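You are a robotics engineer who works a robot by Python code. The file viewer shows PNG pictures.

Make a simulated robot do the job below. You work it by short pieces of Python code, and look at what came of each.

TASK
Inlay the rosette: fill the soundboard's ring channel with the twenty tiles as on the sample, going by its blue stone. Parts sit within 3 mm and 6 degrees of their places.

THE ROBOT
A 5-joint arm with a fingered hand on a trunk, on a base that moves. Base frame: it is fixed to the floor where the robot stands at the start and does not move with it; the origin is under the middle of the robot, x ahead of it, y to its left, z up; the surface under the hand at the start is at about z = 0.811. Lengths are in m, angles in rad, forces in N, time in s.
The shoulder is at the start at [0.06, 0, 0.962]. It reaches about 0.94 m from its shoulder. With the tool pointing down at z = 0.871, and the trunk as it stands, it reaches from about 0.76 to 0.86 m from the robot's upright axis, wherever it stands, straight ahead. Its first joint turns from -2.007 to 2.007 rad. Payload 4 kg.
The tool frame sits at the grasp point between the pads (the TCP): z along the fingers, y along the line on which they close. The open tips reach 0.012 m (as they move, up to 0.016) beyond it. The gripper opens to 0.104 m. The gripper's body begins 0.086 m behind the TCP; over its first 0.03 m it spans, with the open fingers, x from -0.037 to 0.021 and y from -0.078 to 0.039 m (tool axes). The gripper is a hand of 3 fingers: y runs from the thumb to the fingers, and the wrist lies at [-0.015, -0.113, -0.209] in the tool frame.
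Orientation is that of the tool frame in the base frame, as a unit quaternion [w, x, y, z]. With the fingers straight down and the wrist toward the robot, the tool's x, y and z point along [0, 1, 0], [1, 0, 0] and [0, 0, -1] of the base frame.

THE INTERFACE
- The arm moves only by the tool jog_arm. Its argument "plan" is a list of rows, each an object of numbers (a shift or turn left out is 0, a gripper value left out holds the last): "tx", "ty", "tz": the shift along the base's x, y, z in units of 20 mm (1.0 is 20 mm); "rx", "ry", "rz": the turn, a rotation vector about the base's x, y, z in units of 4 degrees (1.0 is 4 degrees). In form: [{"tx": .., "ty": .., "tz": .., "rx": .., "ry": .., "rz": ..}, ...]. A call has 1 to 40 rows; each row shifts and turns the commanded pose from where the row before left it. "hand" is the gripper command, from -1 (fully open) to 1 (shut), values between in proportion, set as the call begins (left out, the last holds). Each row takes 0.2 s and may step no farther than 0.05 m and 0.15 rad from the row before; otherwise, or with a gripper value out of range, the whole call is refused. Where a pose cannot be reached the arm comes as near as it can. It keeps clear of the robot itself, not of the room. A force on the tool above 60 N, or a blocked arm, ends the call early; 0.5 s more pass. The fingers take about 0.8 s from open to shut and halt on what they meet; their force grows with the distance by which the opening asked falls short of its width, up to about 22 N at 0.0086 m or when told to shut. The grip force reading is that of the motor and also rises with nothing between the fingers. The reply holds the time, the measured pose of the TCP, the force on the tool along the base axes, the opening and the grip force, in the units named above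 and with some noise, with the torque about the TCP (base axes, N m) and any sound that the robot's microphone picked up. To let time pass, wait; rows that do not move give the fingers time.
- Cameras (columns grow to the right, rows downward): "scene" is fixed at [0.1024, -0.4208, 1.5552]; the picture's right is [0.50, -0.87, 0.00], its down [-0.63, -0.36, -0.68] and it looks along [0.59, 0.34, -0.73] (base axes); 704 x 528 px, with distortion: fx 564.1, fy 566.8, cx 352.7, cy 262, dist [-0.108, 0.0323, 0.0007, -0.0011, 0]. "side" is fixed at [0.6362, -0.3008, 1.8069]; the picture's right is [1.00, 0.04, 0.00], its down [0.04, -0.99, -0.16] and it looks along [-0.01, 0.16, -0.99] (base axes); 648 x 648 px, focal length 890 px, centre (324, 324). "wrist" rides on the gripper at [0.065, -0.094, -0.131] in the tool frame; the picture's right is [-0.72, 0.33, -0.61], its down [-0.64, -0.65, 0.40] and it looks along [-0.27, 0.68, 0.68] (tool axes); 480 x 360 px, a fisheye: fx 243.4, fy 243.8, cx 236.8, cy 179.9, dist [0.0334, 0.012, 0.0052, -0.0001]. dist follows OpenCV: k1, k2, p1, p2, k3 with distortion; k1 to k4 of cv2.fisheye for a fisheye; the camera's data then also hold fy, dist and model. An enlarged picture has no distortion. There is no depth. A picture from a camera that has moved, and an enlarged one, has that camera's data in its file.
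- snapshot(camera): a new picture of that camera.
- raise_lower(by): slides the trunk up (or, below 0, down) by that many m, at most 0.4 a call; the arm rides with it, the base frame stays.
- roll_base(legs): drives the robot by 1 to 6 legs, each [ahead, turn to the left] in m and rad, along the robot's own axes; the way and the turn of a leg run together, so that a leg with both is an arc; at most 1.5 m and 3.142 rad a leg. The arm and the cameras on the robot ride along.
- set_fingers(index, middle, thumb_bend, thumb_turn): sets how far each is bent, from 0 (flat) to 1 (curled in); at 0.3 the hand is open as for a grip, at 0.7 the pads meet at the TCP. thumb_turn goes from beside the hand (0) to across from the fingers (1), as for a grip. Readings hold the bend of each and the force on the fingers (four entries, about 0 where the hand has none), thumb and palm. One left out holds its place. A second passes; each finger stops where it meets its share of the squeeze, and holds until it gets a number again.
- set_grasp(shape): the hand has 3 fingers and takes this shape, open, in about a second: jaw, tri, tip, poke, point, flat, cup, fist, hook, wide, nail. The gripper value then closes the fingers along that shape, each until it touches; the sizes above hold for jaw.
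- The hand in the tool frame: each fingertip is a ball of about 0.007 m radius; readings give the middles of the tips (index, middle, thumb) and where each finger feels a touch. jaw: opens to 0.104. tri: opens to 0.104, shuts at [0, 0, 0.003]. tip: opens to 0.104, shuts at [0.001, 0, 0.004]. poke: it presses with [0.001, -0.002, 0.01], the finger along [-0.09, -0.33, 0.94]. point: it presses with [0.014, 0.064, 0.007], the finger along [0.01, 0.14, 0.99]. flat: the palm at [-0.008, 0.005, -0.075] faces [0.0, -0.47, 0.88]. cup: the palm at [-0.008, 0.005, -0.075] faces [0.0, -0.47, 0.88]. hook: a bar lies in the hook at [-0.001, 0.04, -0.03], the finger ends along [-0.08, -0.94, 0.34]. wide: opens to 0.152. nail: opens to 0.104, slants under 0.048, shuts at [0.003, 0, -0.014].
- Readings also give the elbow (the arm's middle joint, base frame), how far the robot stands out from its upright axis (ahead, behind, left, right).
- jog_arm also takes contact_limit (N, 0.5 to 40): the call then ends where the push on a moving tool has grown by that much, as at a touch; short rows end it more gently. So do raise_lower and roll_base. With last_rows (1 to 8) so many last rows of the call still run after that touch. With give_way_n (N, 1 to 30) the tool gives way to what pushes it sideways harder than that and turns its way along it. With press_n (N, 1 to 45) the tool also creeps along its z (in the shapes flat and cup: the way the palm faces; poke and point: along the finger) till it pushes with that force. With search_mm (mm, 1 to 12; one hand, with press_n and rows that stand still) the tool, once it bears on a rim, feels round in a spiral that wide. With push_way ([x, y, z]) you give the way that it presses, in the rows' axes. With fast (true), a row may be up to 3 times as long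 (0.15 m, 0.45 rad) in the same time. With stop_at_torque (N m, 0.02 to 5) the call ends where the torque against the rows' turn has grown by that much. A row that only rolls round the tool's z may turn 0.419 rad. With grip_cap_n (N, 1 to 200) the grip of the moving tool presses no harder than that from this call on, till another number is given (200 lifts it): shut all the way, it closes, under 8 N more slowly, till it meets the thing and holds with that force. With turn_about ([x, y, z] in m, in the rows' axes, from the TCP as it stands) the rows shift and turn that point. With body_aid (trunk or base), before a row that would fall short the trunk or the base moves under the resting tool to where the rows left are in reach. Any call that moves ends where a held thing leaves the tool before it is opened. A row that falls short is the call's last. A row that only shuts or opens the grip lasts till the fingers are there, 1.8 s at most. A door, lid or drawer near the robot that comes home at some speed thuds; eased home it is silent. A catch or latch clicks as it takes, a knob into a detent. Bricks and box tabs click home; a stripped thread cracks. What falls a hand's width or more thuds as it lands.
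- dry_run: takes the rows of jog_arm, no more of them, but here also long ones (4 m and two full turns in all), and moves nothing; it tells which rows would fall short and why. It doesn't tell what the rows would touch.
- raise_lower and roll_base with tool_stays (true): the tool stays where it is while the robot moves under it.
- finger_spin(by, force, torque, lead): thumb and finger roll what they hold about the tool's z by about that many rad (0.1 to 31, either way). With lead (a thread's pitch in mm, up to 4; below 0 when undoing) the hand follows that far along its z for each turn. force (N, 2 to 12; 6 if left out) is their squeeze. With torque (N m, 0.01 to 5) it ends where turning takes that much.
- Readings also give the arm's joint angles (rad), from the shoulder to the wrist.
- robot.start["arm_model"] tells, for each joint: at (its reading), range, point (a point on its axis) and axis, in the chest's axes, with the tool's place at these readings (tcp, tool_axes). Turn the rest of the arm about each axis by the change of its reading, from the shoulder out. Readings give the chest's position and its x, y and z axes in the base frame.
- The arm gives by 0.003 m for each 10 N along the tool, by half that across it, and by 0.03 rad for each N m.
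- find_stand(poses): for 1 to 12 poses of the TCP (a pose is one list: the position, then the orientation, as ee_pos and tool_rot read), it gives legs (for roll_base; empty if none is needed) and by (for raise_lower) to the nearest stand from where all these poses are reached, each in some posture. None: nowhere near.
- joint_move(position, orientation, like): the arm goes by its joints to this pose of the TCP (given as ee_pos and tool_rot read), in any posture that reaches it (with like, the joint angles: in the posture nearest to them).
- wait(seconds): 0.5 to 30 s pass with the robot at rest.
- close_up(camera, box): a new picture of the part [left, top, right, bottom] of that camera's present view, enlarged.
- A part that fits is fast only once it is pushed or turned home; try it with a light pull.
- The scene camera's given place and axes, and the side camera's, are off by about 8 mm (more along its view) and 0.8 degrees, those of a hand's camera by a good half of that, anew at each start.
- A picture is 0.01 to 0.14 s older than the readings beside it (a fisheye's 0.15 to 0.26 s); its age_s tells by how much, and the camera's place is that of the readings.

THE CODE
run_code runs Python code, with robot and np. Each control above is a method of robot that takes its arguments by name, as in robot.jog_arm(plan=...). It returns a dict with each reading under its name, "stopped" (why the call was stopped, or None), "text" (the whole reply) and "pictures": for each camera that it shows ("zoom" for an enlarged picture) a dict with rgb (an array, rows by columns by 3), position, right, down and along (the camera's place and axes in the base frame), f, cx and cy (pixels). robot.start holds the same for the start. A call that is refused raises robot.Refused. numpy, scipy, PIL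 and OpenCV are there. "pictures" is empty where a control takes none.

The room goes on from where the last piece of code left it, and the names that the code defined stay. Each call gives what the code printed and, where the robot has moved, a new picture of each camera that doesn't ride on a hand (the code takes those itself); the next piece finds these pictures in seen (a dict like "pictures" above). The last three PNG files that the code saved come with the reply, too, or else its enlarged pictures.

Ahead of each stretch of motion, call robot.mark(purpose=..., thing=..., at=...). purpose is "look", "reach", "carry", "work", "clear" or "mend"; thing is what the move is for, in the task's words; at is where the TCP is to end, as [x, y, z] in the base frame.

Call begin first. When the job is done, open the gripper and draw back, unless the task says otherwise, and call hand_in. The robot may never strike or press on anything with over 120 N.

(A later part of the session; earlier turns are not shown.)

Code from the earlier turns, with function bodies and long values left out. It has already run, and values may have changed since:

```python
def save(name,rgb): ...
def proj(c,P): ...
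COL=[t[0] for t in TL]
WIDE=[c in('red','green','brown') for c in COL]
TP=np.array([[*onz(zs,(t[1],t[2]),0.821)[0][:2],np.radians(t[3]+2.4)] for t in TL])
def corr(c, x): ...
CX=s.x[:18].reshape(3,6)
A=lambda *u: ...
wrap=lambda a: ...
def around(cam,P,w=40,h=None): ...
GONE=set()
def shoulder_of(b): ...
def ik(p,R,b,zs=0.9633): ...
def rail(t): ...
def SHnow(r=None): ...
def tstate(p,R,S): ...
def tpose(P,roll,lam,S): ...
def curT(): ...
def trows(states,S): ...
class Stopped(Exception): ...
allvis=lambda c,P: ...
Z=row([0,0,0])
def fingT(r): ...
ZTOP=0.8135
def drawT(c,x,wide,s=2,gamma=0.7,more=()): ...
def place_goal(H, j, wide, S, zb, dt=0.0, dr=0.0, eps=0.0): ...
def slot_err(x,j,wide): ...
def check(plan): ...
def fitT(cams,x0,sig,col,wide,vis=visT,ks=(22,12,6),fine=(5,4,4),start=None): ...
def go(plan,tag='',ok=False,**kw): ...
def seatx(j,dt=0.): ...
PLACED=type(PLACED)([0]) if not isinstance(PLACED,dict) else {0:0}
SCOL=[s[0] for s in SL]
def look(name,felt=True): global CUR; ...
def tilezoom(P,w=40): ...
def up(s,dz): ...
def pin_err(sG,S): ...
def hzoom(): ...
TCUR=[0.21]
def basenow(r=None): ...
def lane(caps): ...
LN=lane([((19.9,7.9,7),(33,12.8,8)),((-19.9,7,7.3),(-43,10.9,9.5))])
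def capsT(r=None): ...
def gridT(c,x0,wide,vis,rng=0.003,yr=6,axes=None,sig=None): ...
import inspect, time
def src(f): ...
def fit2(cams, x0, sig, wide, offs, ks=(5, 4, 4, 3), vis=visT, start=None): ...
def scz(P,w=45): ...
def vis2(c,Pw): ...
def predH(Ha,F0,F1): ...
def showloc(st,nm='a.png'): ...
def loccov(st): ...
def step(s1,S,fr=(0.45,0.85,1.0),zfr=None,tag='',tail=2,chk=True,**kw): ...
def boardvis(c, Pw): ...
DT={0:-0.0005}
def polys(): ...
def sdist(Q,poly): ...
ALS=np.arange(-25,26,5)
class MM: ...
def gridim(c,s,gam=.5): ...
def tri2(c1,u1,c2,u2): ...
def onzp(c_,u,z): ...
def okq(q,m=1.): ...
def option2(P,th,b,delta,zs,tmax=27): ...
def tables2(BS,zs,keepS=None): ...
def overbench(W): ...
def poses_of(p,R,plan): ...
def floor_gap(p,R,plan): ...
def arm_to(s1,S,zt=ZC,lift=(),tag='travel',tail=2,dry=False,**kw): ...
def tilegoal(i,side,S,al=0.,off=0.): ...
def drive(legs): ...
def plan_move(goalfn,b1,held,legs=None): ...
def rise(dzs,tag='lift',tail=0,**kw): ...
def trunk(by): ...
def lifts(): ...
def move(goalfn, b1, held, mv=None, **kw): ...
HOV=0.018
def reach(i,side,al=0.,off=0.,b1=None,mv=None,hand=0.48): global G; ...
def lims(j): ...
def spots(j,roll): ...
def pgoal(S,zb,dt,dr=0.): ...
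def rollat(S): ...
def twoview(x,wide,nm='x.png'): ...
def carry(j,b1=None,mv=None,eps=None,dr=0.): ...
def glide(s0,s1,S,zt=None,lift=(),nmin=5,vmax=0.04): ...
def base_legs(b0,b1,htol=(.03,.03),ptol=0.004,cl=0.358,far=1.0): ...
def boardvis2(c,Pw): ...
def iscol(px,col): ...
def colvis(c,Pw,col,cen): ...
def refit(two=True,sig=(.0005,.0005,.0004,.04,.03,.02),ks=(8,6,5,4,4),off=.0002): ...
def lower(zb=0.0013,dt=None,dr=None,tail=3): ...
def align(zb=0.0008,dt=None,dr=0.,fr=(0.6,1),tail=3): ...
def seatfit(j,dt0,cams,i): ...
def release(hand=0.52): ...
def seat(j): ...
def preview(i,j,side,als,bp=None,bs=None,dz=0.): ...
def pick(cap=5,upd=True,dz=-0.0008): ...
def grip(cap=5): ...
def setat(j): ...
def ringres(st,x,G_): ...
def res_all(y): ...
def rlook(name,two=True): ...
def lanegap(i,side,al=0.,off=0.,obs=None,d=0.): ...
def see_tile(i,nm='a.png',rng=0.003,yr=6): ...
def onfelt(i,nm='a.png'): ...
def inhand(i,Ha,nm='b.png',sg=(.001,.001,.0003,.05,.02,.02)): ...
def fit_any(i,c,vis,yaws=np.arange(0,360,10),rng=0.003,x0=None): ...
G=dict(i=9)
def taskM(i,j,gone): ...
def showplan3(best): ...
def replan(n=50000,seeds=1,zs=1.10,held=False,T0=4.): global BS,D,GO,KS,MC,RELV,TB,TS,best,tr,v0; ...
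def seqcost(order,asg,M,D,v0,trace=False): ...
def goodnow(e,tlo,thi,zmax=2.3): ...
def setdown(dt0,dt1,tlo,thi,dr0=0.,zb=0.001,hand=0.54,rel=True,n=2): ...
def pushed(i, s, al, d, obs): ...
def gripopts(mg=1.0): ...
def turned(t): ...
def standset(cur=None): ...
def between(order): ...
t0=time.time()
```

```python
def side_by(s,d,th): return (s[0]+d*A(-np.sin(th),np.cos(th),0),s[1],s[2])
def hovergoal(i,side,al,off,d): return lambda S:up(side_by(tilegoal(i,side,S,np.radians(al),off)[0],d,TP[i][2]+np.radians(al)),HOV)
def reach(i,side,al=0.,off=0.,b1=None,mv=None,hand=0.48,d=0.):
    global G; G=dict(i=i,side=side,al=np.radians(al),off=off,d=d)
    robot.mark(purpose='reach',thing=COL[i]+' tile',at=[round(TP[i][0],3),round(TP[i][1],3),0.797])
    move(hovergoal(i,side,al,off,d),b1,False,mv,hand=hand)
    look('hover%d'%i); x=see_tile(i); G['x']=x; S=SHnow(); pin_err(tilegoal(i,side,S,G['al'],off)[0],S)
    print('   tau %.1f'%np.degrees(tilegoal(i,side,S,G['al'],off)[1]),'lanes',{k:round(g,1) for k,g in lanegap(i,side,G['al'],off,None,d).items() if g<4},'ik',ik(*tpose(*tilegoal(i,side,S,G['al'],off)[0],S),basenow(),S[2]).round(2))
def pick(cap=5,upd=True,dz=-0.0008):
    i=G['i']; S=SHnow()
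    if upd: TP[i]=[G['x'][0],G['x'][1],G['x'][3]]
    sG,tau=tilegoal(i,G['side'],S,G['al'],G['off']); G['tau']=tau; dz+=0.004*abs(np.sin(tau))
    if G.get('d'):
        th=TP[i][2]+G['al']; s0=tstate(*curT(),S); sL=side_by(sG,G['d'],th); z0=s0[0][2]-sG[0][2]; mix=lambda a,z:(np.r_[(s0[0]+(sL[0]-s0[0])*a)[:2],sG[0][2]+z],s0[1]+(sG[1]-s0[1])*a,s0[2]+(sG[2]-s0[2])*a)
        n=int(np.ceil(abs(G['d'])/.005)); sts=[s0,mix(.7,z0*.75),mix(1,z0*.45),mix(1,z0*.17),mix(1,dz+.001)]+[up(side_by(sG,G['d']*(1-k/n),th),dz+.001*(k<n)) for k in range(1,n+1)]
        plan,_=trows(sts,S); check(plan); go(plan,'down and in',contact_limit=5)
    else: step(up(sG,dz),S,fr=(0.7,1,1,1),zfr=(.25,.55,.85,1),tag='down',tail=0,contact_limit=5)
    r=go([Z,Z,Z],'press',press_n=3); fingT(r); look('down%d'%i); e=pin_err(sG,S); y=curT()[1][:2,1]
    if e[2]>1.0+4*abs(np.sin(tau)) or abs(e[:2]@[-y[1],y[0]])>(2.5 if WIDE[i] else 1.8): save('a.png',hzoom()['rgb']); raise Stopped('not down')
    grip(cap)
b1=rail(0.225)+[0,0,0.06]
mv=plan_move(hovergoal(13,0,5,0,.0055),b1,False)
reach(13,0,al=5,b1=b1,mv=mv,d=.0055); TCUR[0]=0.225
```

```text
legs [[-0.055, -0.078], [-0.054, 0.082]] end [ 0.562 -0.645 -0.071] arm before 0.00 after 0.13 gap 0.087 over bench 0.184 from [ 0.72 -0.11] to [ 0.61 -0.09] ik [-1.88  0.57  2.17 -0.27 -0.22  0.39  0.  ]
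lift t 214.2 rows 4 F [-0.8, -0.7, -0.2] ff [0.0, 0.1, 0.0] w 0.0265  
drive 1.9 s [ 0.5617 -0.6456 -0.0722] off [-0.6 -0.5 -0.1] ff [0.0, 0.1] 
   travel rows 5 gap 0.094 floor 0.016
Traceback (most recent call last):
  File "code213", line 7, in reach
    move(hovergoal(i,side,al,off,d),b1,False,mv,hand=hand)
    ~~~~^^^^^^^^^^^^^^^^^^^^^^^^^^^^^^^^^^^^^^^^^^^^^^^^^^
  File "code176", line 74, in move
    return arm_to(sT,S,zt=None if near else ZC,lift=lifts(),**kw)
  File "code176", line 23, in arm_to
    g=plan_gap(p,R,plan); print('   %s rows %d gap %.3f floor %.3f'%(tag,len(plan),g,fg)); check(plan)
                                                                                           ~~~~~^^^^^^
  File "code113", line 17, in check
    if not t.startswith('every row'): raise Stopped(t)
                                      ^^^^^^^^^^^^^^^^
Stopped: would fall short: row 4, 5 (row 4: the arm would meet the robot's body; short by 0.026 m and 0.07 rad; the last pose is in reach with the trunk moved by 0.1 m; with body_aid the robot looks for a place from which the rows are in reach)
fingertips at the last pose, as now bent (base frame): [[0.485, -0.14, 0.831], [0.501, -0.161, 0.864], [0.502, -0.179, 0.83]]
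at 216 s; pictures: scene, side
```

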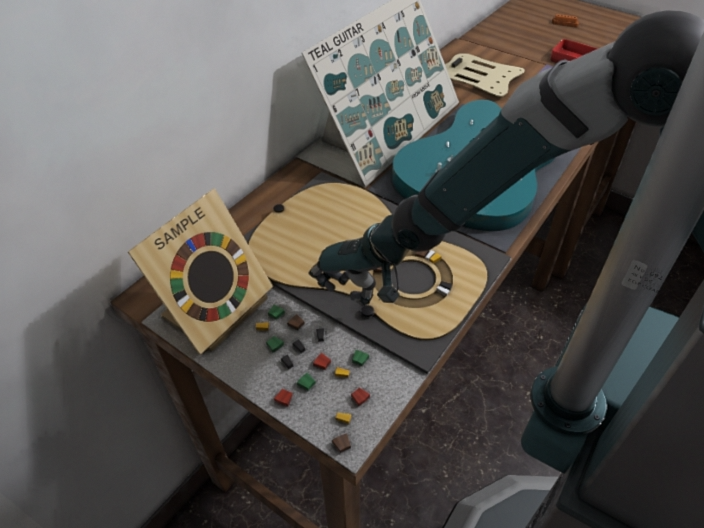

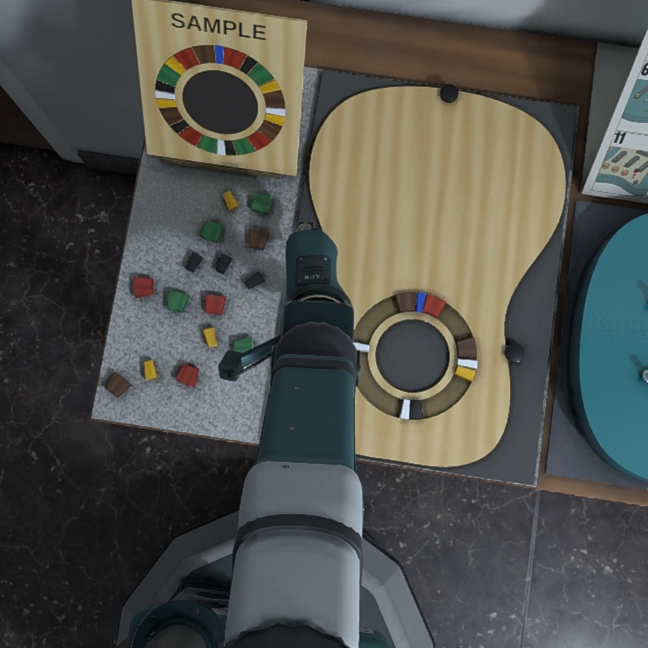

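```python
import re
def dryto(s,S=None):
    S=SHnow() if S is None else S; p,R=curT(); p1,R1=tpose(*s,S); plan,_=trows([tstate(p,R,S),s],S); t=robot.dry_run(plan=plan)['text'].split('\n')[0]
    if t.startswith('every'): return 'ok'
    m=re.search(r'trunk moved by (-?[\d.]+)',t); return ('body' if 'body' in t.split(';')[0] else 'jnt')+(m.group(1) if m else '')
S=SHnow(); b=basenow(); lam=tstate(*curT(),S)[2]
for r_ in (.42,.46,.50,.55,.60,.65,.70,.75):
    o=[]
    for q1 in (1.7,1.76,1.8,1.84,1.88,1.92,1.95):
        a=b[2]+q1; s=(np.r_[S[:2]+r_*A(np.cos(a),np.sin(a)),0.8135],0.,lam); o.append(dryto(s)); q=ik(*tpose(*s,S),b,S[2])
    print(r_,q[:3].round(2),o)
```

```text
0.42 [-1.91  0.51  2.44] ['ok', 'ok', 'ok', 'ok', 'body0.1', 'body0.1', 'body0.1']
0.46 [-1.91  0.56  2.31] ['ok', 'ok', 'ok', 'ok', 'body0.1', 'body0.1', 'body0.1']
0.5 [-1.92  0.61  2.17] ['ok', 'ok', 'ok', 'ok', 'body0.1', 'body0.1', 'body0.1']
0.55 [-1.92  0.69  2.  ] ['ok', 'ok', 'ok', 'body0.05', 'body0.05', 'body0.1', 'body0.1']
0.6 [-1.92  0.77  1.81] ['ok', 'ok', 'ok', 'ok', 'body0.05', 'body0.05', 'body0.05']
0.65 [-1.92  0.87  1.6 ] ['ok', 'ok', 'ok', 'ok', 'ok', 'ok', 'body']
0.7 [-1.93  0.98  1.36] ['ok', 'ok', 'ok', 'ok', 'ok', 'ok', 'ok']
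0.75 [-1.93  1.13  1.06] ['ok', 'ok', 'ok', 'ok', 'ok', 'ok', 'ok']
at 216 s; pictures: scene, side
```

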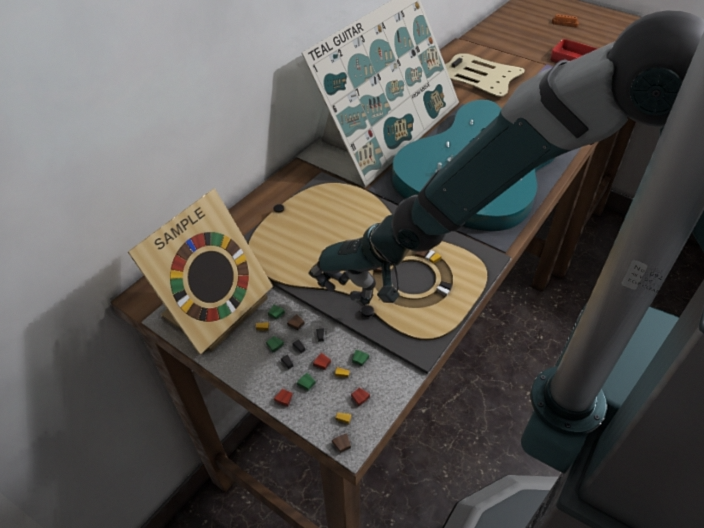

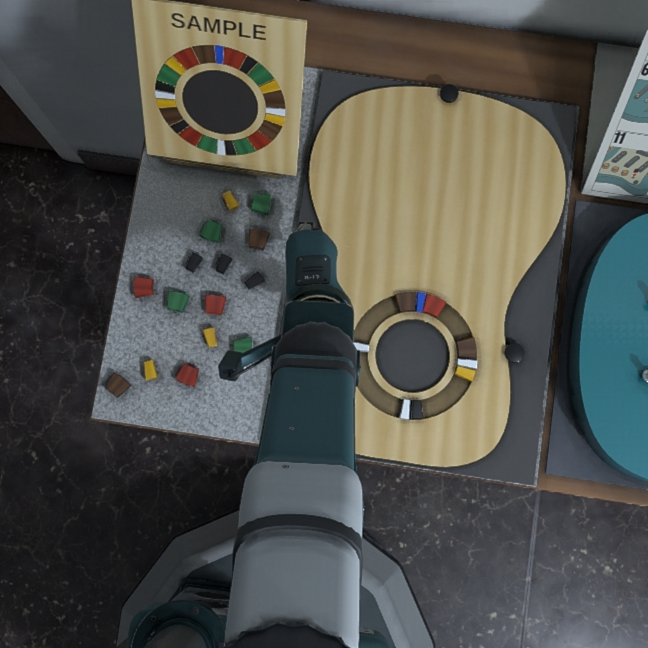

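```python
def okq(q,m=1.): return q is not None and abs(q[0])<(1.955 if q[1]>0.93 else 1.81)-.035*m and q[1]>-0.314+.03*m and q[2]<2.56-.04*m and abs(q[3])<2.007-.04*m and abs(q[4])<3.0-.05*m and q[5]<0.692-.012*m
TCACHE={}
robot.mark(purpose='reach',thing='yellow tile',at=[0.499,-0.159,0.797])
drive([[0.,0.16]])
reach(13,0,al=5,d=.0055)
```

```text
drive 1.1 s [ 0.5613 -0.6456  0.0895] off [-0.4  0.   0.1] ff [0.0, 0.0] 
   travel rows 5 gap 0.103 floor 0.016
travel t 218.7 rows 7 F [-0.3, -0.5, 0.4] ff [0.0, 0.1, 0.0] w 0.0265  
   hover13 fit (231, 0.39) dx [ 1.2  0.2  0.2  0.7 -2.8  0.7] reading-located [ 1.2 -2.6 -1.5]
   tile 13 moved [ 0.51 -0.04] 0.2 [40, 40] [43]
   pin err along -1.21 across 4.85 z 16.57 [ 0.08 -0.05]
   tau -8.0 lanes {2: 3.1} ik [-1.71  0.61  2.18 -0.33 -0.22  0.39  0.  ]
at 219 s; pictures: scene, side, a.png
```

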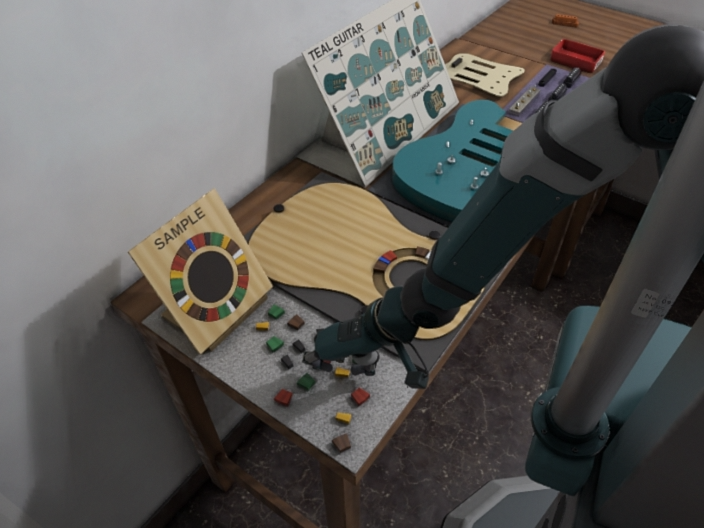

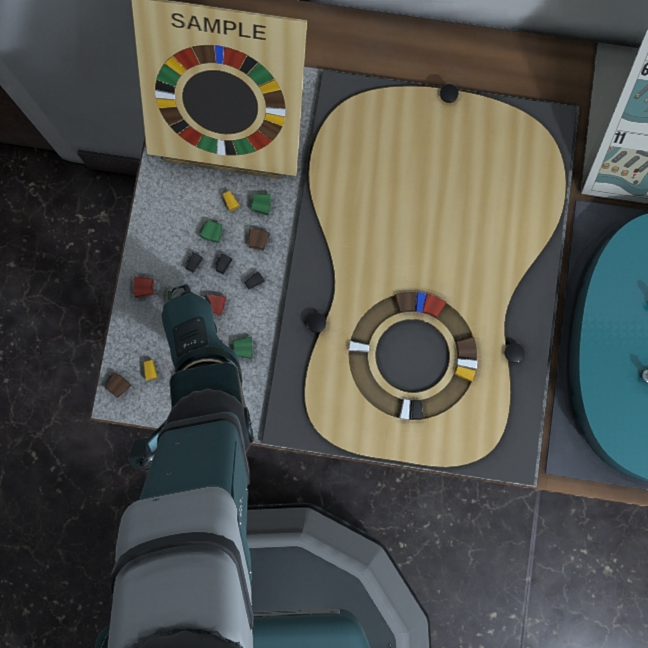

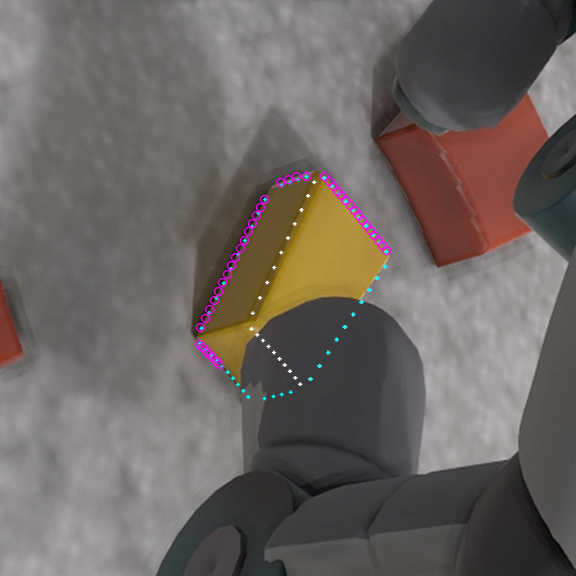

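```python
setat(3); pick()
```

```text
down and in t 220.5 rows 6 F [1.2, -0.1, 0.4] ff [0.0, 0.0, 0.0] w 0.0265  
press t 221.6 rows 3 F [-0.1, 0.2, 3.6] ff [2.0, 0.1, 0.6] w 0.0272  
   mot 0.0 I [2.3, 20.8, -13.5] T [2.1, -20.4, -15.3] touch [[6.1, 16.6, -7.8], None, [4.1, -21.5, -7.9]]
   down13 fit (207, 0.47) dx [-1.9  0.2 -0.  -0.2 -3.7  0.7] reading-located [ 3.  -2.  -0.5]
   pin err along 1.51 across 0.20 z -1.63 [0.08 0.23]
shut t 222.7 rows 3 F [0.5, 0.2, 3.4] ff [6.3, 0.0, 5.4] w 0.0181  
   mot 5.3 I [3.5, 15.2, -14.5] T [1.9, -16.5, -15.1] touch [[4.0, 10.9, -12.3], None, [0.7, -12.4, -10.7]]
   shut13 fit (207, 0.47) dx [-1.1  0.7  0.5 -0.5 -3.6  0.7] reading-located [ 3.1 -2.  -0.3]
   on felt ([0.94, -2.34, -16.76], [1.9, 8.1, 2.6]) [37, 37, 37, 37] [38]
lift t 224.0 rows 6 F [-0.8, 0.2, 0.2] ff [2.9, 0.0, 3.0] w 0.0181  
   mot 2.8 I [3.5, 15.2, -14.5] T [2.8, -17.1, -16.1] touch [[3.0, 9.6, -14.0], None, [3.1, -10.9, -14.1]]
   lift13 fit (234, 0.36) dx [ 0.3 -1.2 -0.2 -0.  -2.7  0.9] reading-located [ 1.9 -1.5 -0.7]
   held ([1.39, -2.15, -16.46], [2.0, 6.9, 4.2]) [38, 37] [39]
at 224 s; pictures: scene, side, y.png
```

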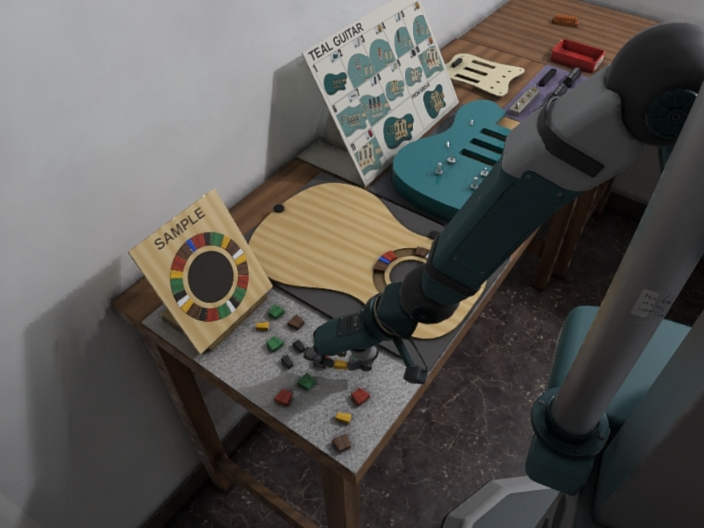

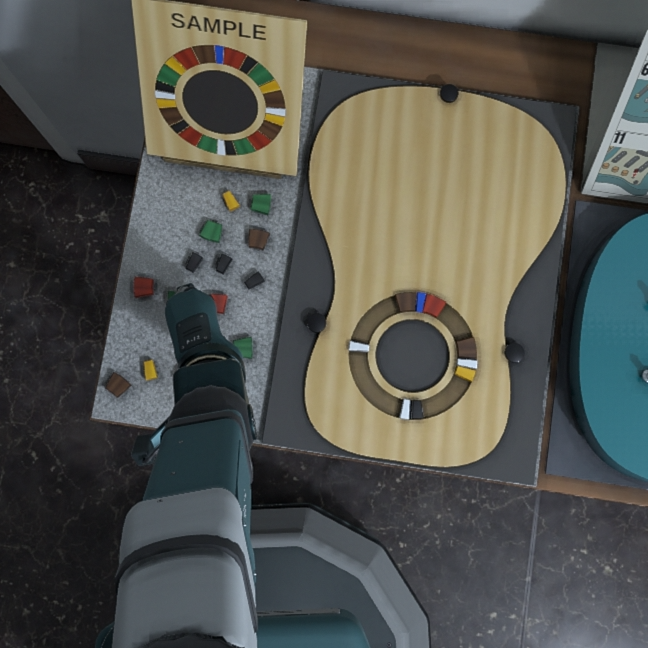

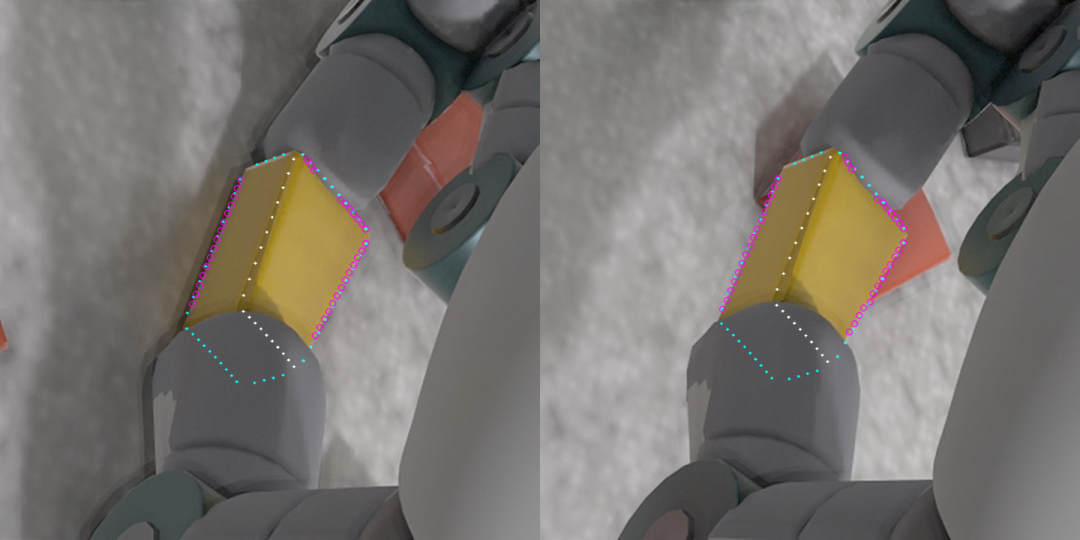

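```python
def stands(j,ts,kind=rail,eps=-1.5,dz=0.):
    G['j']=j; G['eps']=np.radians(eps)
    for t in ts:
        b=kind(t); S1=shoulder_of(b); S1[2]=SHnow()[2]+dz
        try: s,tau=place_goal(G['H'],j,WIDE[G['i']],S1,0.001,eps=G['eps'])
        except TypeError: print(t,'-'); continue
        q=ik(*tpose(*s,S1),b,S1[2]); print('t %.2f tau %.1f roll %.1f'%(t,np.degrees(tau),rollat(S1)),'ok' if okq(q) else 'NO',None if q is None else q[:6].round(2))
stands(3,(-.39,-.33,-.30,-.27,-.24,-.21,-.18))
```

```text
t -0.39 tau -4.6 roll 2.6 ok [-1.55  1.27  0.74  0.46 -0.12  0.67]
t -0.33 tau -1.3 roll 5.9 ok [-1.46  1.2   0.87  0.4  -0.03  0.66]
t -0.30 tau 0.4 roll 7.5 ok [-1.41  1.17  0.94  0.36  0.02  0.65]
t -0.27 tau 2.0 roll 9.2 ok [-1.37  1.13  1.02  0.32  0.06  0.64]
t -0.24 tau 3.7 roll 10.8 ok [-1.32  1.09  1.1   0.27  0.11  0.63]
t -0.21 tau 5.3 roll 12.5 ok [-1.27  1.05  1.19  0.23  0.15  0.62]
t -0.18 tau 7.0 roll 14.1 ok [-1.23  1.01  1.28  0.18  0.2   0.6 ]
at 224 s; pictures: none, as the robot has not moved
```

```python
b1=rail(-0.375); lg=base_legs(basenow(),b1,far=0.41); mv=plan_move(lambda S:pgoal(S,0.009,.004),None,True,legs=lg)
carry(3,b1,mv); TCUR[0]=-0.375
```

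```text
legs [[-0.411, -0.652], [-0.186, -0.535]] end [ 0.045 -0.415 -1.099] arm before 0.00 after 0.31 gap 0.129 over bench 0.034 from [ 0.5  -0.15] to [ 0.48 -0.17] ik [-1.51  1.22  0.81  0.43 -0.17  0.67  0.  ]
lift t 225.2 rows 4 F [-0.3, 0.2, 0.0] ff [3.0, 0.0, 2.7] w 0.0181  
drive 4.0 s [ 0.0481 -0.4155 -1.0961] off [ 2.6 -0.   0.1] ff [2.7, 2.6] 
   travel rows 11 gap 0.050 floor 0.008
travel t 232.1 rows 13 F [-0.4, -0.8, 1.1] ff [4.0, 0.0, 4.0] w 0.016  
   mot 3.5 I [2.7, 15.3, -12.4] T [1.1, -16.4, -15.2] touch [[3.1, 11.2, -13.0], None, [1.1, -11.4, -13.5]]
   hover3 fit (132, 0.33) dx [ 0.1 -1.8  1.2  0.9 -1.  -1.1] reading-located [ 0.  -0.5 -1.2]
   held ([1.45, -2.34, -16.36], [2.0, 5.1, 2.7]) {'inl': 35, 'n': [35, 0], 'off': [[0.0, 0.0]], 'bias': [-1.4, 0.0], 'sd': [0.32, 0.13, 0.26, 0.64, 0.94, 1.0]}
    {'rad': 0.3, 'tan': 1.95, 'yaw': 2.7, 'roll': -0.3, 'pitch': 0.3, 'z': [10.1, 10.2, 10.2, 10.1]}
   spots [   3.32   -0.42 9000.  ] ik [-1.5   1.22  0.83  0.41 -0.06  0.66  0.  ]
at 232 s; pictures: scene, side, x.png
```

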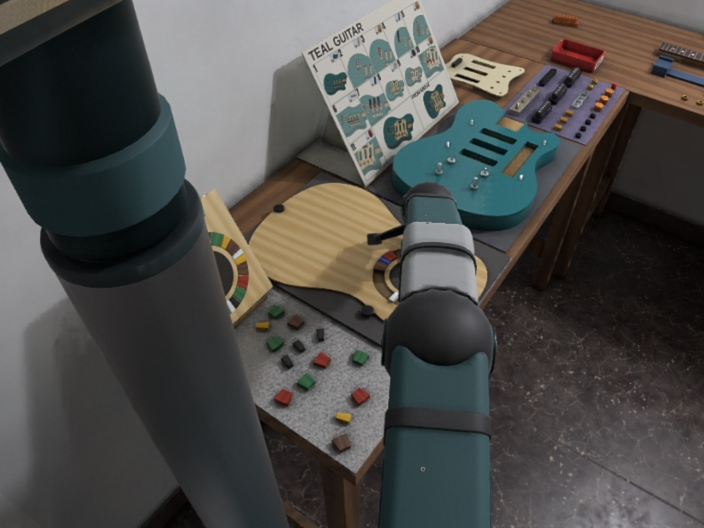

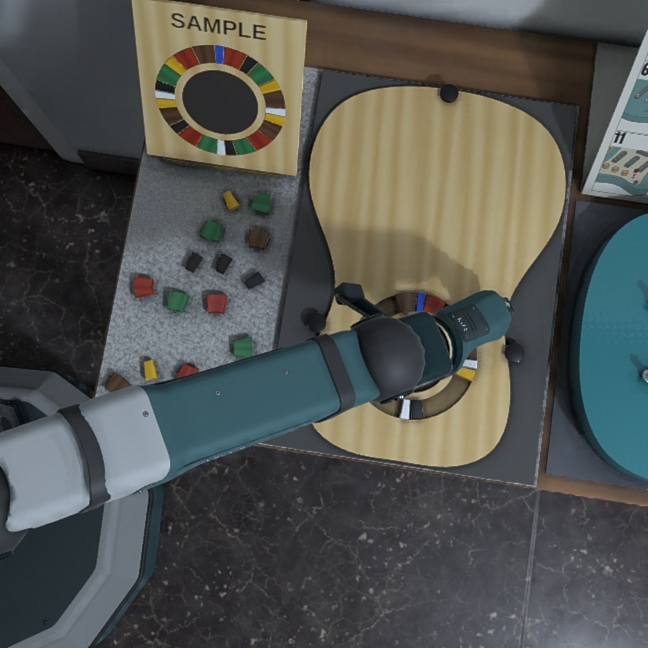

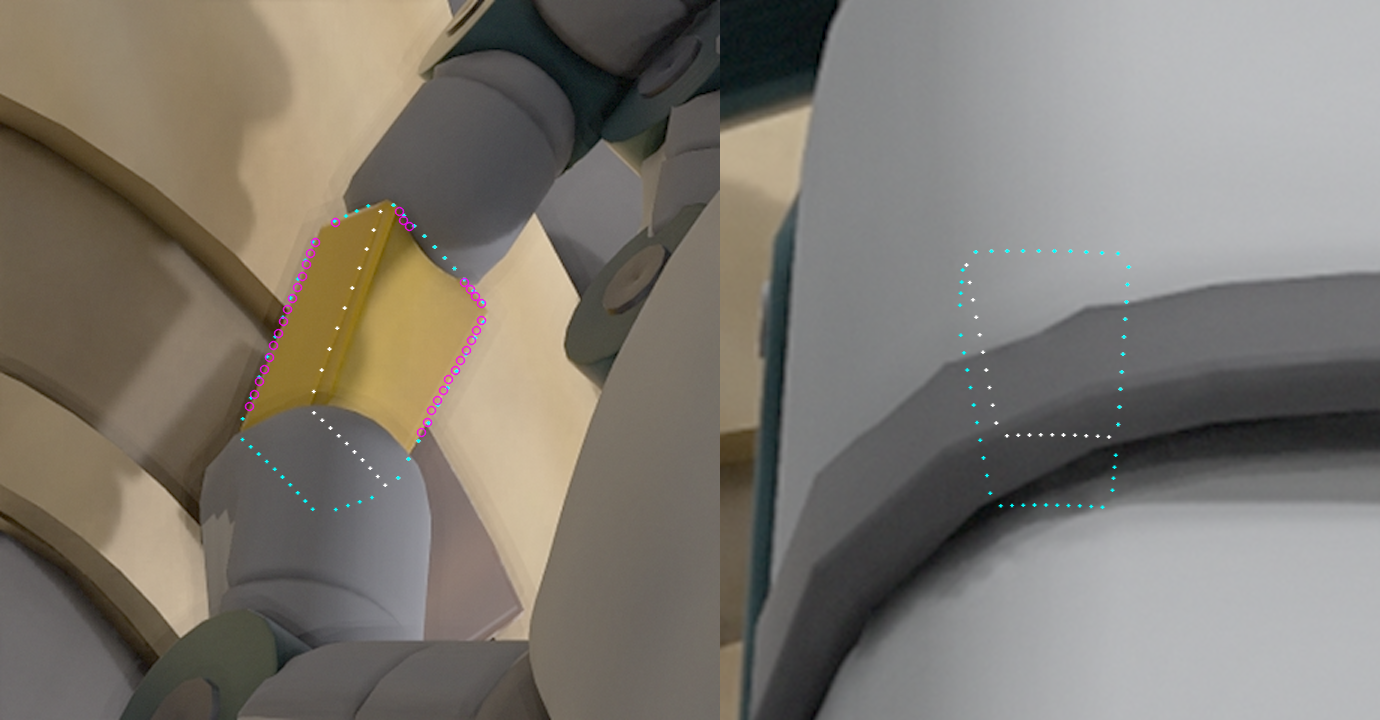

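```python
def rlook(name,two=None):
    look(name,felt=False); refit(G.get('two',True) if two is None else two,sig=(.0006,.0006,.0003,.05,.04,.02)); return G['e']
G['two']=False
e=lower(zb=0.001,dt=0.0048,dr=-0.0003)
```

```text
step [-1.8   2.3  -9.03] [-0.17 -0.09]
lower t 233.5 rows 6 F [-1.3, -0.8, 1.2] ff [5.1, 0.0, 5.1] w 0.0159  
   mot 2.6 I [2.7, 15.3, -12.4] T [1.1, -16.4, -15.2] touch [[3.4, 10.2, -10.2], None, [1.3, -11.4, -11.7]]
   low3 fit (97, 0.29) dx [-0.2 -1.2  3.4  1.5 -1.2 -1.7] reading-located [ 0.3 -0.1 -0.6]
   held ([1.45, -2.47, -16.29], [2.1, 3.9, 3.2]) {'inl': 34, 'n': [35], 'off': [], 'bias': [-0.8], 'sd': [0.32, 0.13, 0.26, 0.66, 1.03, 1.03]}
    {'rad': 0.4, 'tan': 4.96, 'yaw': -0.6, 'roll': -1.4, 'pitch': 0.1, 'z': [0.9, 1.0, 1.2, 1.2]}
at 234 s; pictures: scene, side, x.png
```

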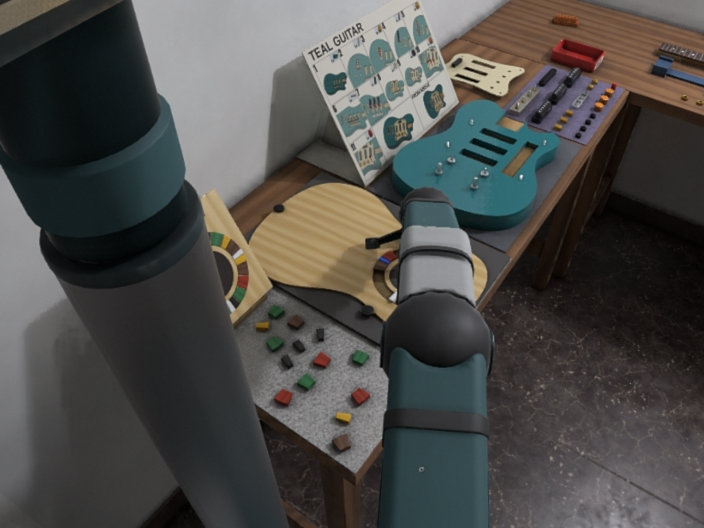

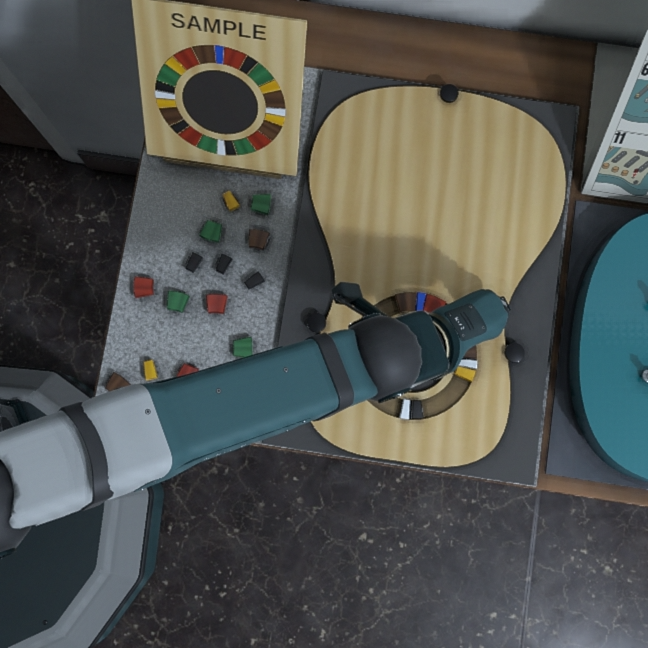

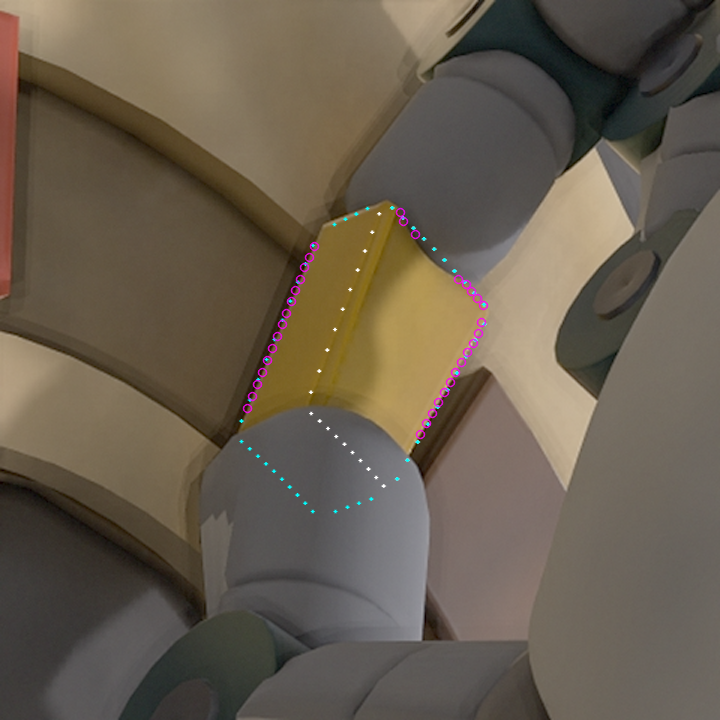

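```python
def slide(dt,dr=0.,zb=None,lim=3):
    S=SHnow(); e=G['e']; zb=min(1.0,max(0.7,min(e['z'])))/1000 if zb is None else zb; n=max(2,int(np.ceil(abs(dt-e['tan']/1000)/.002))); s0=tstate(*curT(),S)
    sts=[s0]+[pgoal(S,zb,e['tan']/1000+(dt-e['tan']/1000)*k/n,dr) for k in range(1,n+1)]; plan,_=trows(sts,S); check(plan)
    r=go(plan+[Z]*3,'slide',ok=True,contact_limit=lim); fingT(r); print('   mean force',r.get('mean force')); return rlook('sl%d'%G['j'])
e=slide(-0.0002,dr=-0.0001)
```

```text
slide t 234.9 rows 6 F [-1.4, 0.7, 0.1] ff [4.1, 0.0, 4.8] w 0.0166  
   mot 3.8 I [2.6, 14.9, -14.4] T [2.8, -17.5, -14.5] touch [[3.4, 10.4, -11.2], None, [1.4, -10.5, -13.7]]
   mean force [-1.36, 0.2, 1.45]
   sl3 fit (114, 0.21) dx [-1.4 -0.1  2.3  0.9 -0.6 -1.1] reading-located [-0.8 -0.3 -1.4]
   held ([1.7, -2.6, -16.22], [1.8, 2.6, 3.6]) {'inl': 33, 'n': [38], 'off': [], 'bias': [-0.6], 'sd': [0.31, 0.11, 0.27, 0.59, 1.02, 1.02]}
    {'rad': 0.16, 'tan': 0.61, 'yaw': -1.0, 'roll': 0.2, 'pitch': 0.4, 'z': [0.8, 0.9, 0.9, 0.7]}
at 235 s; pictures: scene, side, x.png
```

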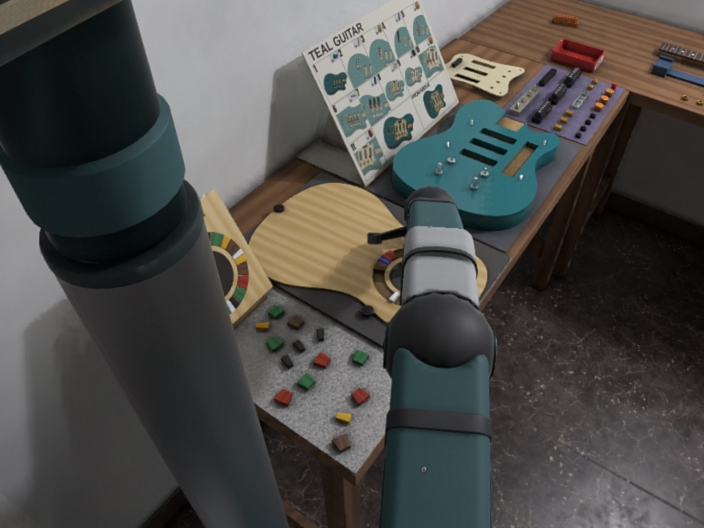

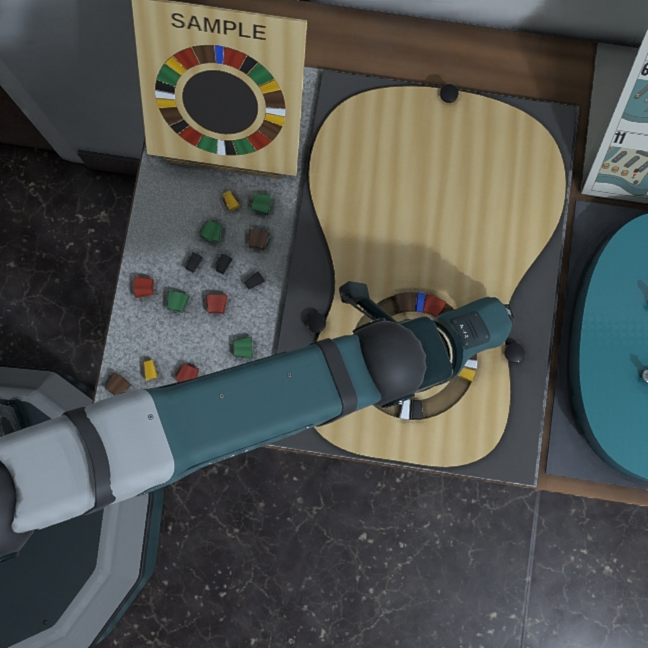

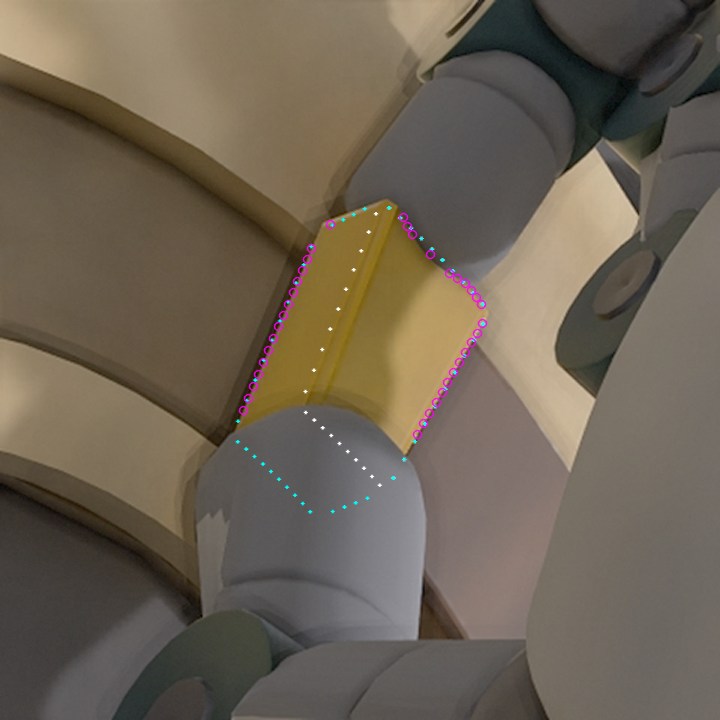

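```python
def seat(j,two=None,nm='x.png'):
    two=G.get('two',True) if two is None else two
    i=PLACED[j]; cams=[tilezoom(seatx(j,DT[j])[:3])]+([scz(seatx(j)[:3])] if two else []); x,inf=seatfit(j,DT[j],cams,i); e={k:(v if k=='z' else float(v)) for k,v in slot_err(x,j,WIDE[i]).items()}; print('   seated?',e,inf); DT[j]=e['tan']/1000; G['seat']=x
    ims=[drawT(cams[0],x,WIDE[i],1.5,gamma=.6)]
    if two: u=(proj(cams[1],x[:3])[0]*3).astype(int); ims.append(drawT(cams[1],x,WIDE[i],3,gamma=.6)[u[1]-340:u[1]+380,u[0]-330:u[0]+330])
    save(nm,np.hstack(ims))
release(0.54)
```

```text
open t 236.4 rows 3 F [-0.7, 0.1, 1.5] ff [1.2, 0.0, 0.5] w 0.024  
   mot 0.0 I [3.2, 19.4, -13.5] T [3.1, -20.4, -15.3] touch [[5.8, 13.5, -6.9], None, [2.4, -20.5, -6.4]]
   open3 fit (113, 0.25) dx [-0.8 -0.3  2.2  1.2 -0.7 -1. ] reading-located [-1.  -0.3 -1.6]
   seated? {'rad': -0.08, 'tan': 0.52, 'yaw': -0.4, 'roll': 0.4, 'pitch': 0.1, 'z': [-2.6, -2.6, -2.6, -2.7]} {'inl': 43, 'n': [43], 'off': [], 'bias': [-0.4], 'sd': [1.15, 0.28, 1.16, 1.23, 1.35, 2.42]}
at 236 s; pictures: scene, side, x.png
```

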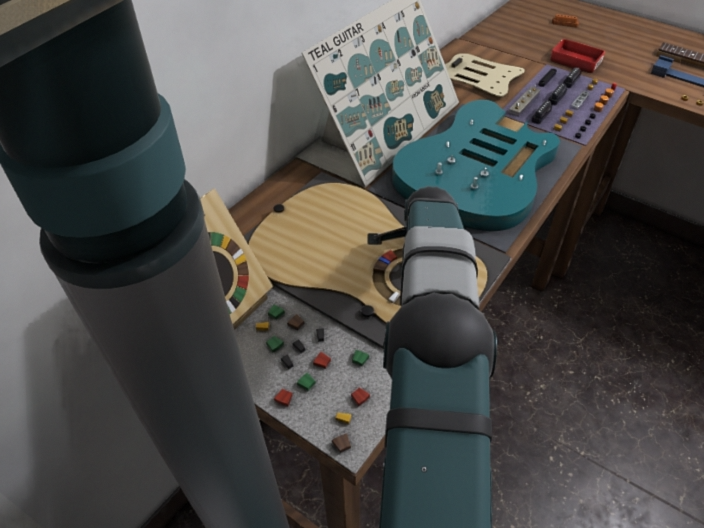

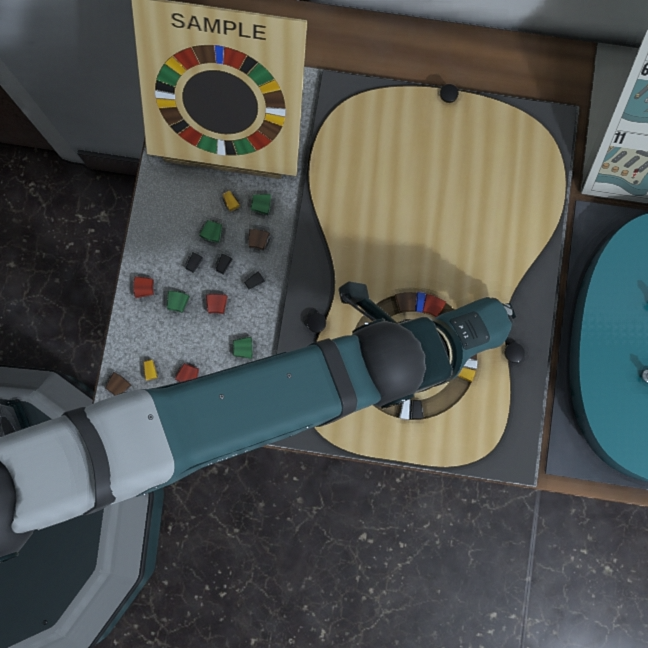

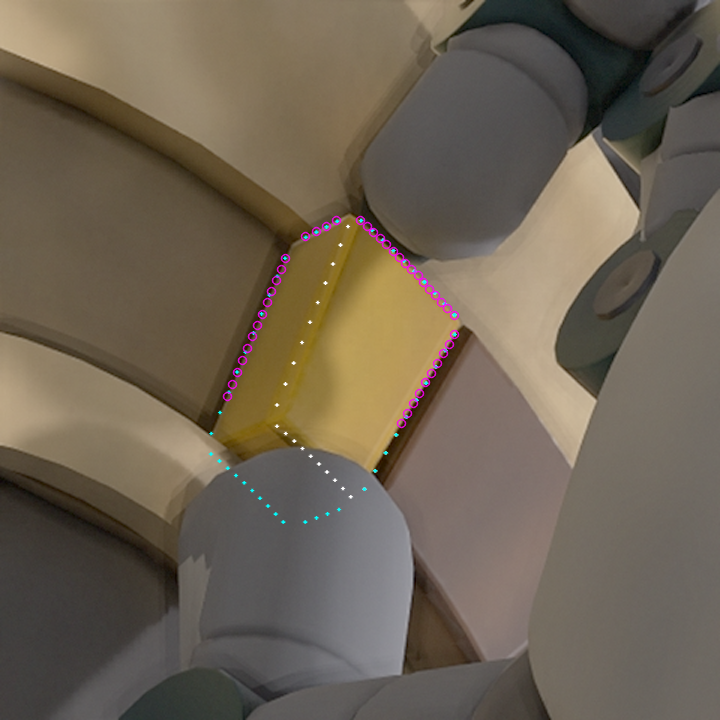

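```python
DT[4]=0.0003
def survey(ids,rng=0.008,yr=21,show=True):
    ims=[]
    for i in ids:
        c=corr(around('side',np.r_[TP[i][:2],ZTOP],54),CX[0]); x0=np.r_[TP[i][:2],ZTOP,TP[i][2],0,0]
        x=fitT([c],x0,np.array([.01,.01,.0001,.4,.002,.002]),COL[i],WIDE[i],vis=allvis,ks=(),start=gridT(c,x0,WIDE[i],allvis,rng=rng,yr=yr))
        print('tile',i,'moved',((x[:2]-TP[i][:2])*1000).round(1),np.degrees(wrap(x[3]-TP[i][2])).round(1),fitT.info['inl'],fitT.info['n'])
        if fitT.info['inl']>40: TP[i]=[x[0],x[1],x[3]]
        u=(proj(c,x[:3])[0]*1.5).astype(int); ims.append(drawT(c,x,WIDE[i],1.5,.6)[u[1]-150:u[1]+150,u[0]-150:u[0]+150])
    if show: save('a.png',np.hstack(ims))
survey([2,6])
t0=time.time(); replan(n=70000,seeds=2); print(time.time()-t0)
```

```text
tile 2 moved [1.7 1. ] 1.8 53 [63]
tile 6 moved [-0.  -0.1] -0.3 51 [60]
[154.1, 154.1, 154.1]
cost 154.1 moves 14 dist 9.54
 tile  2 red    slot 18 s0 al  -5 off  0.0 sw -12  t  0.00  tau   -7   -> t  0.45  tau  -11 z
 tile 14 yellow slot 17 s0 al   0 off  0.0 sw   0  t  0.06  tau  -10F  -> t  0.54T tau  -16  
 tile 12 yellow slot 14 s1 al   0 off  0.0 sw -12  t  0.54T tau   -0   -> t -0.63  tau   -1  
 tile  7 green  slot  8 s0 al  20 off  0.0 sw   0  t -0.63  tau  -16   -> t  0.39  tau  -17F 
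 tile 18 black  slot  1 s0 al   5 off  0.0 sw   0  t  0.00  tau    2   -> t  0.00  tau   -3  
 tile 17 black  slot 15 s1 al  10 off  0.0 sw  25  t  0.00  tau    7Fz -> t -0.75  tau    5  
 tile  4 green  slot  2 s0 al  10 off  0.0 sw   0  t -0.75  tau    2 z -> t -0.18  tau   -3  
 tile 11 brown  slot 13 s1 al   0 off  0.0 sw   0  t -0.18  tau    9F  -> t -0.18  tau   16  
 tile 19 black  slot 12 s0 al   5 off  0.0 sw   0  t -0.18  tau   10   -> t -0.06  tau   14F 
 tile  3 red    slot 11 s1 al   0 off  0.0 sw   0  t -0.06  tau   -3   -> t -0.06  tau   -3  
 tile  6 green  slot 16 s0 al   5 off  0.0 sw   0  t -0.06  tau   -8   -> t  0.84T tau  -13  
 tile  5 green  slot 10 s1 al   5 off  0.0 sw   0  t  0.09  tau    5   -> t  0.24  tau    4  
 tile  8 brown  slot  6 s0 al   0 off  0.0 sw   0  t  0.24  tau   11   -> t -0.75  tau   18  
 tile  1 red    slot  7 s1 al   0 off  0.0 sw   0  t -0.75  tau   -6   -> t  0.66T tau   -7  
125.03984093666077
at 236 s; pictures: a.png
```

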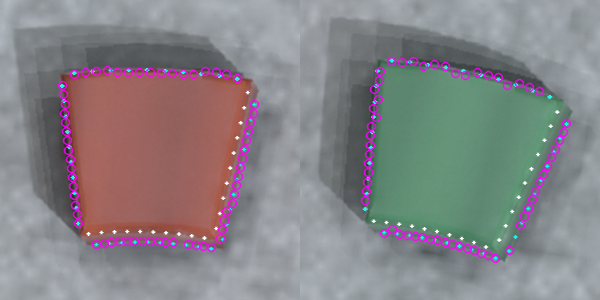

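```python
for al in (0,5,10,15):
    for of in (0,.002,.0035): print(al,of,{k:round(g,1) for k,g in lanegap(2,0,np.radians(al),of).items() if g<4})
preview(2,18,0,(10,15),rail(.15),turned(.54)); preview(2,18,0,(3,5),rail(.15),turned(.54))
```

```text
0 0 {18: -2.4}
0 0.002 {18: -1.6}
0 0.0035 {18: -1.1}
5 0 {18: -1.2}
5 0.002 {18: -0.4}
5 0.0035 {18: 0.2}
10 0 {18: 0.2}
10 0.002 {18: 1.3}
10 0.0035 {18: 2.3}
15 0 {7: 1.4, 18: 2.3}
15 0.002 {7: 3.4, 18: 3.7}
15 0.0035 {}
al 10 tau  -6.2 ok [-1.73, 0.64, 2.1, -0.28, -0.17, 0.41] tau -12.8 ok [-1.58, 0.7, 1.9, -0.16, -0.34, 0.47] {18: 0.2}
al 15 tau -10.0 ok [-1.73, 0.64, 2.1, -0.29, -0.27, 0.41] tau -16.9 ok [-1.58, 0.7, 1.91, -0.2, -0.45, 0.46] {7: 1.4, 18: 2.3}
al 3 tau  -1.0 ok [-1.72, 0.64, 2.1, -0.27, -0.02, 0.41] tau  -7.2 ok [-1.57, 0.71, 1.89, -0.13, -0.2, 0.47] {18: -1.7}
al 5 tau  -2.4 ok [-1.72, 0.64, 2.1, -0.27, -0.06, 0.41] tau  -8.8 ok [-1.57, 0.71, 1.89, -0.14, -0.24, 0.47] {18: -1.2}
at 236 s; pictures: none, as the robot has not moved
```

```python
def standfor(t,*Ps,lim=1.72):
    b=rail(t)
    for _ in range(4):
        S_=shoulder_of(b); ex=max(wrap(np.arctan2(P[1]-S_[1],P[0]-S_[0])-b[2]) for P in Ps)-lim
        if ex>0: b=b+[0,0,ex]
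    return b
b1=standfor(0.13,TP[2]); print(b1)
mv=plan_move(hovergoal(2,0,10,.0025,0),b1,False)
reach(2,0,al=10,off=.0025,b1=b1,mv=mv); TCUR[0]=0.13
```

```text
[ 0.4637 -0.6315 -0.1013]
legs [[0.307, 0.841], [0.183, 0.135]] end [ 0.46  -0.635 -0.12 ] arm before 0.29 after 0.00 gap 0.107 over bench 0.005 from [ 0.5  -0.16] to [ 0.5  -0.12] ik [-1.71  0.6   2.1  -0.24 -0.22  0.41  0.  ]
   swing rows 12 gap 0.044 floor 0.017
swing t 239.2 rows 12 F [0.4, 0.0, -0.4] ff [0.0, 0.1, 0.0] w 0.0272  
drive 4.1 s [ 0.4556 -0.6346 -0.1269] off [-4.2  0.9 -0.4] ff [0.0, 0.0] 
   travel rows 3 gap 0.106 floor 9.000
travel t 244.5 rows 5 F [-0.4, 0.5, -0.3] ff [0.0, 0.0, 0.1] w 0.0272  
   hover2 fit (282, 0.48) dx [-0.4 -0.5 -1.4  0.4 -3.5 -0.1] reading-located [ 2.6 -2.2 -1.6]
   tile 2 moved [ 0.18 -0.03] 0.6 [46, 46] [46]
   pin err along -0.71 across 0.62 z 17.60 [-0.13 -0.14]
   tau -8.3 lanes {18: 1.6} ik [-1.71  0.64  2.1  -0.28 -0.23  0.41  0.  ]
at 245 s; pictures: scene, side, a.png
```

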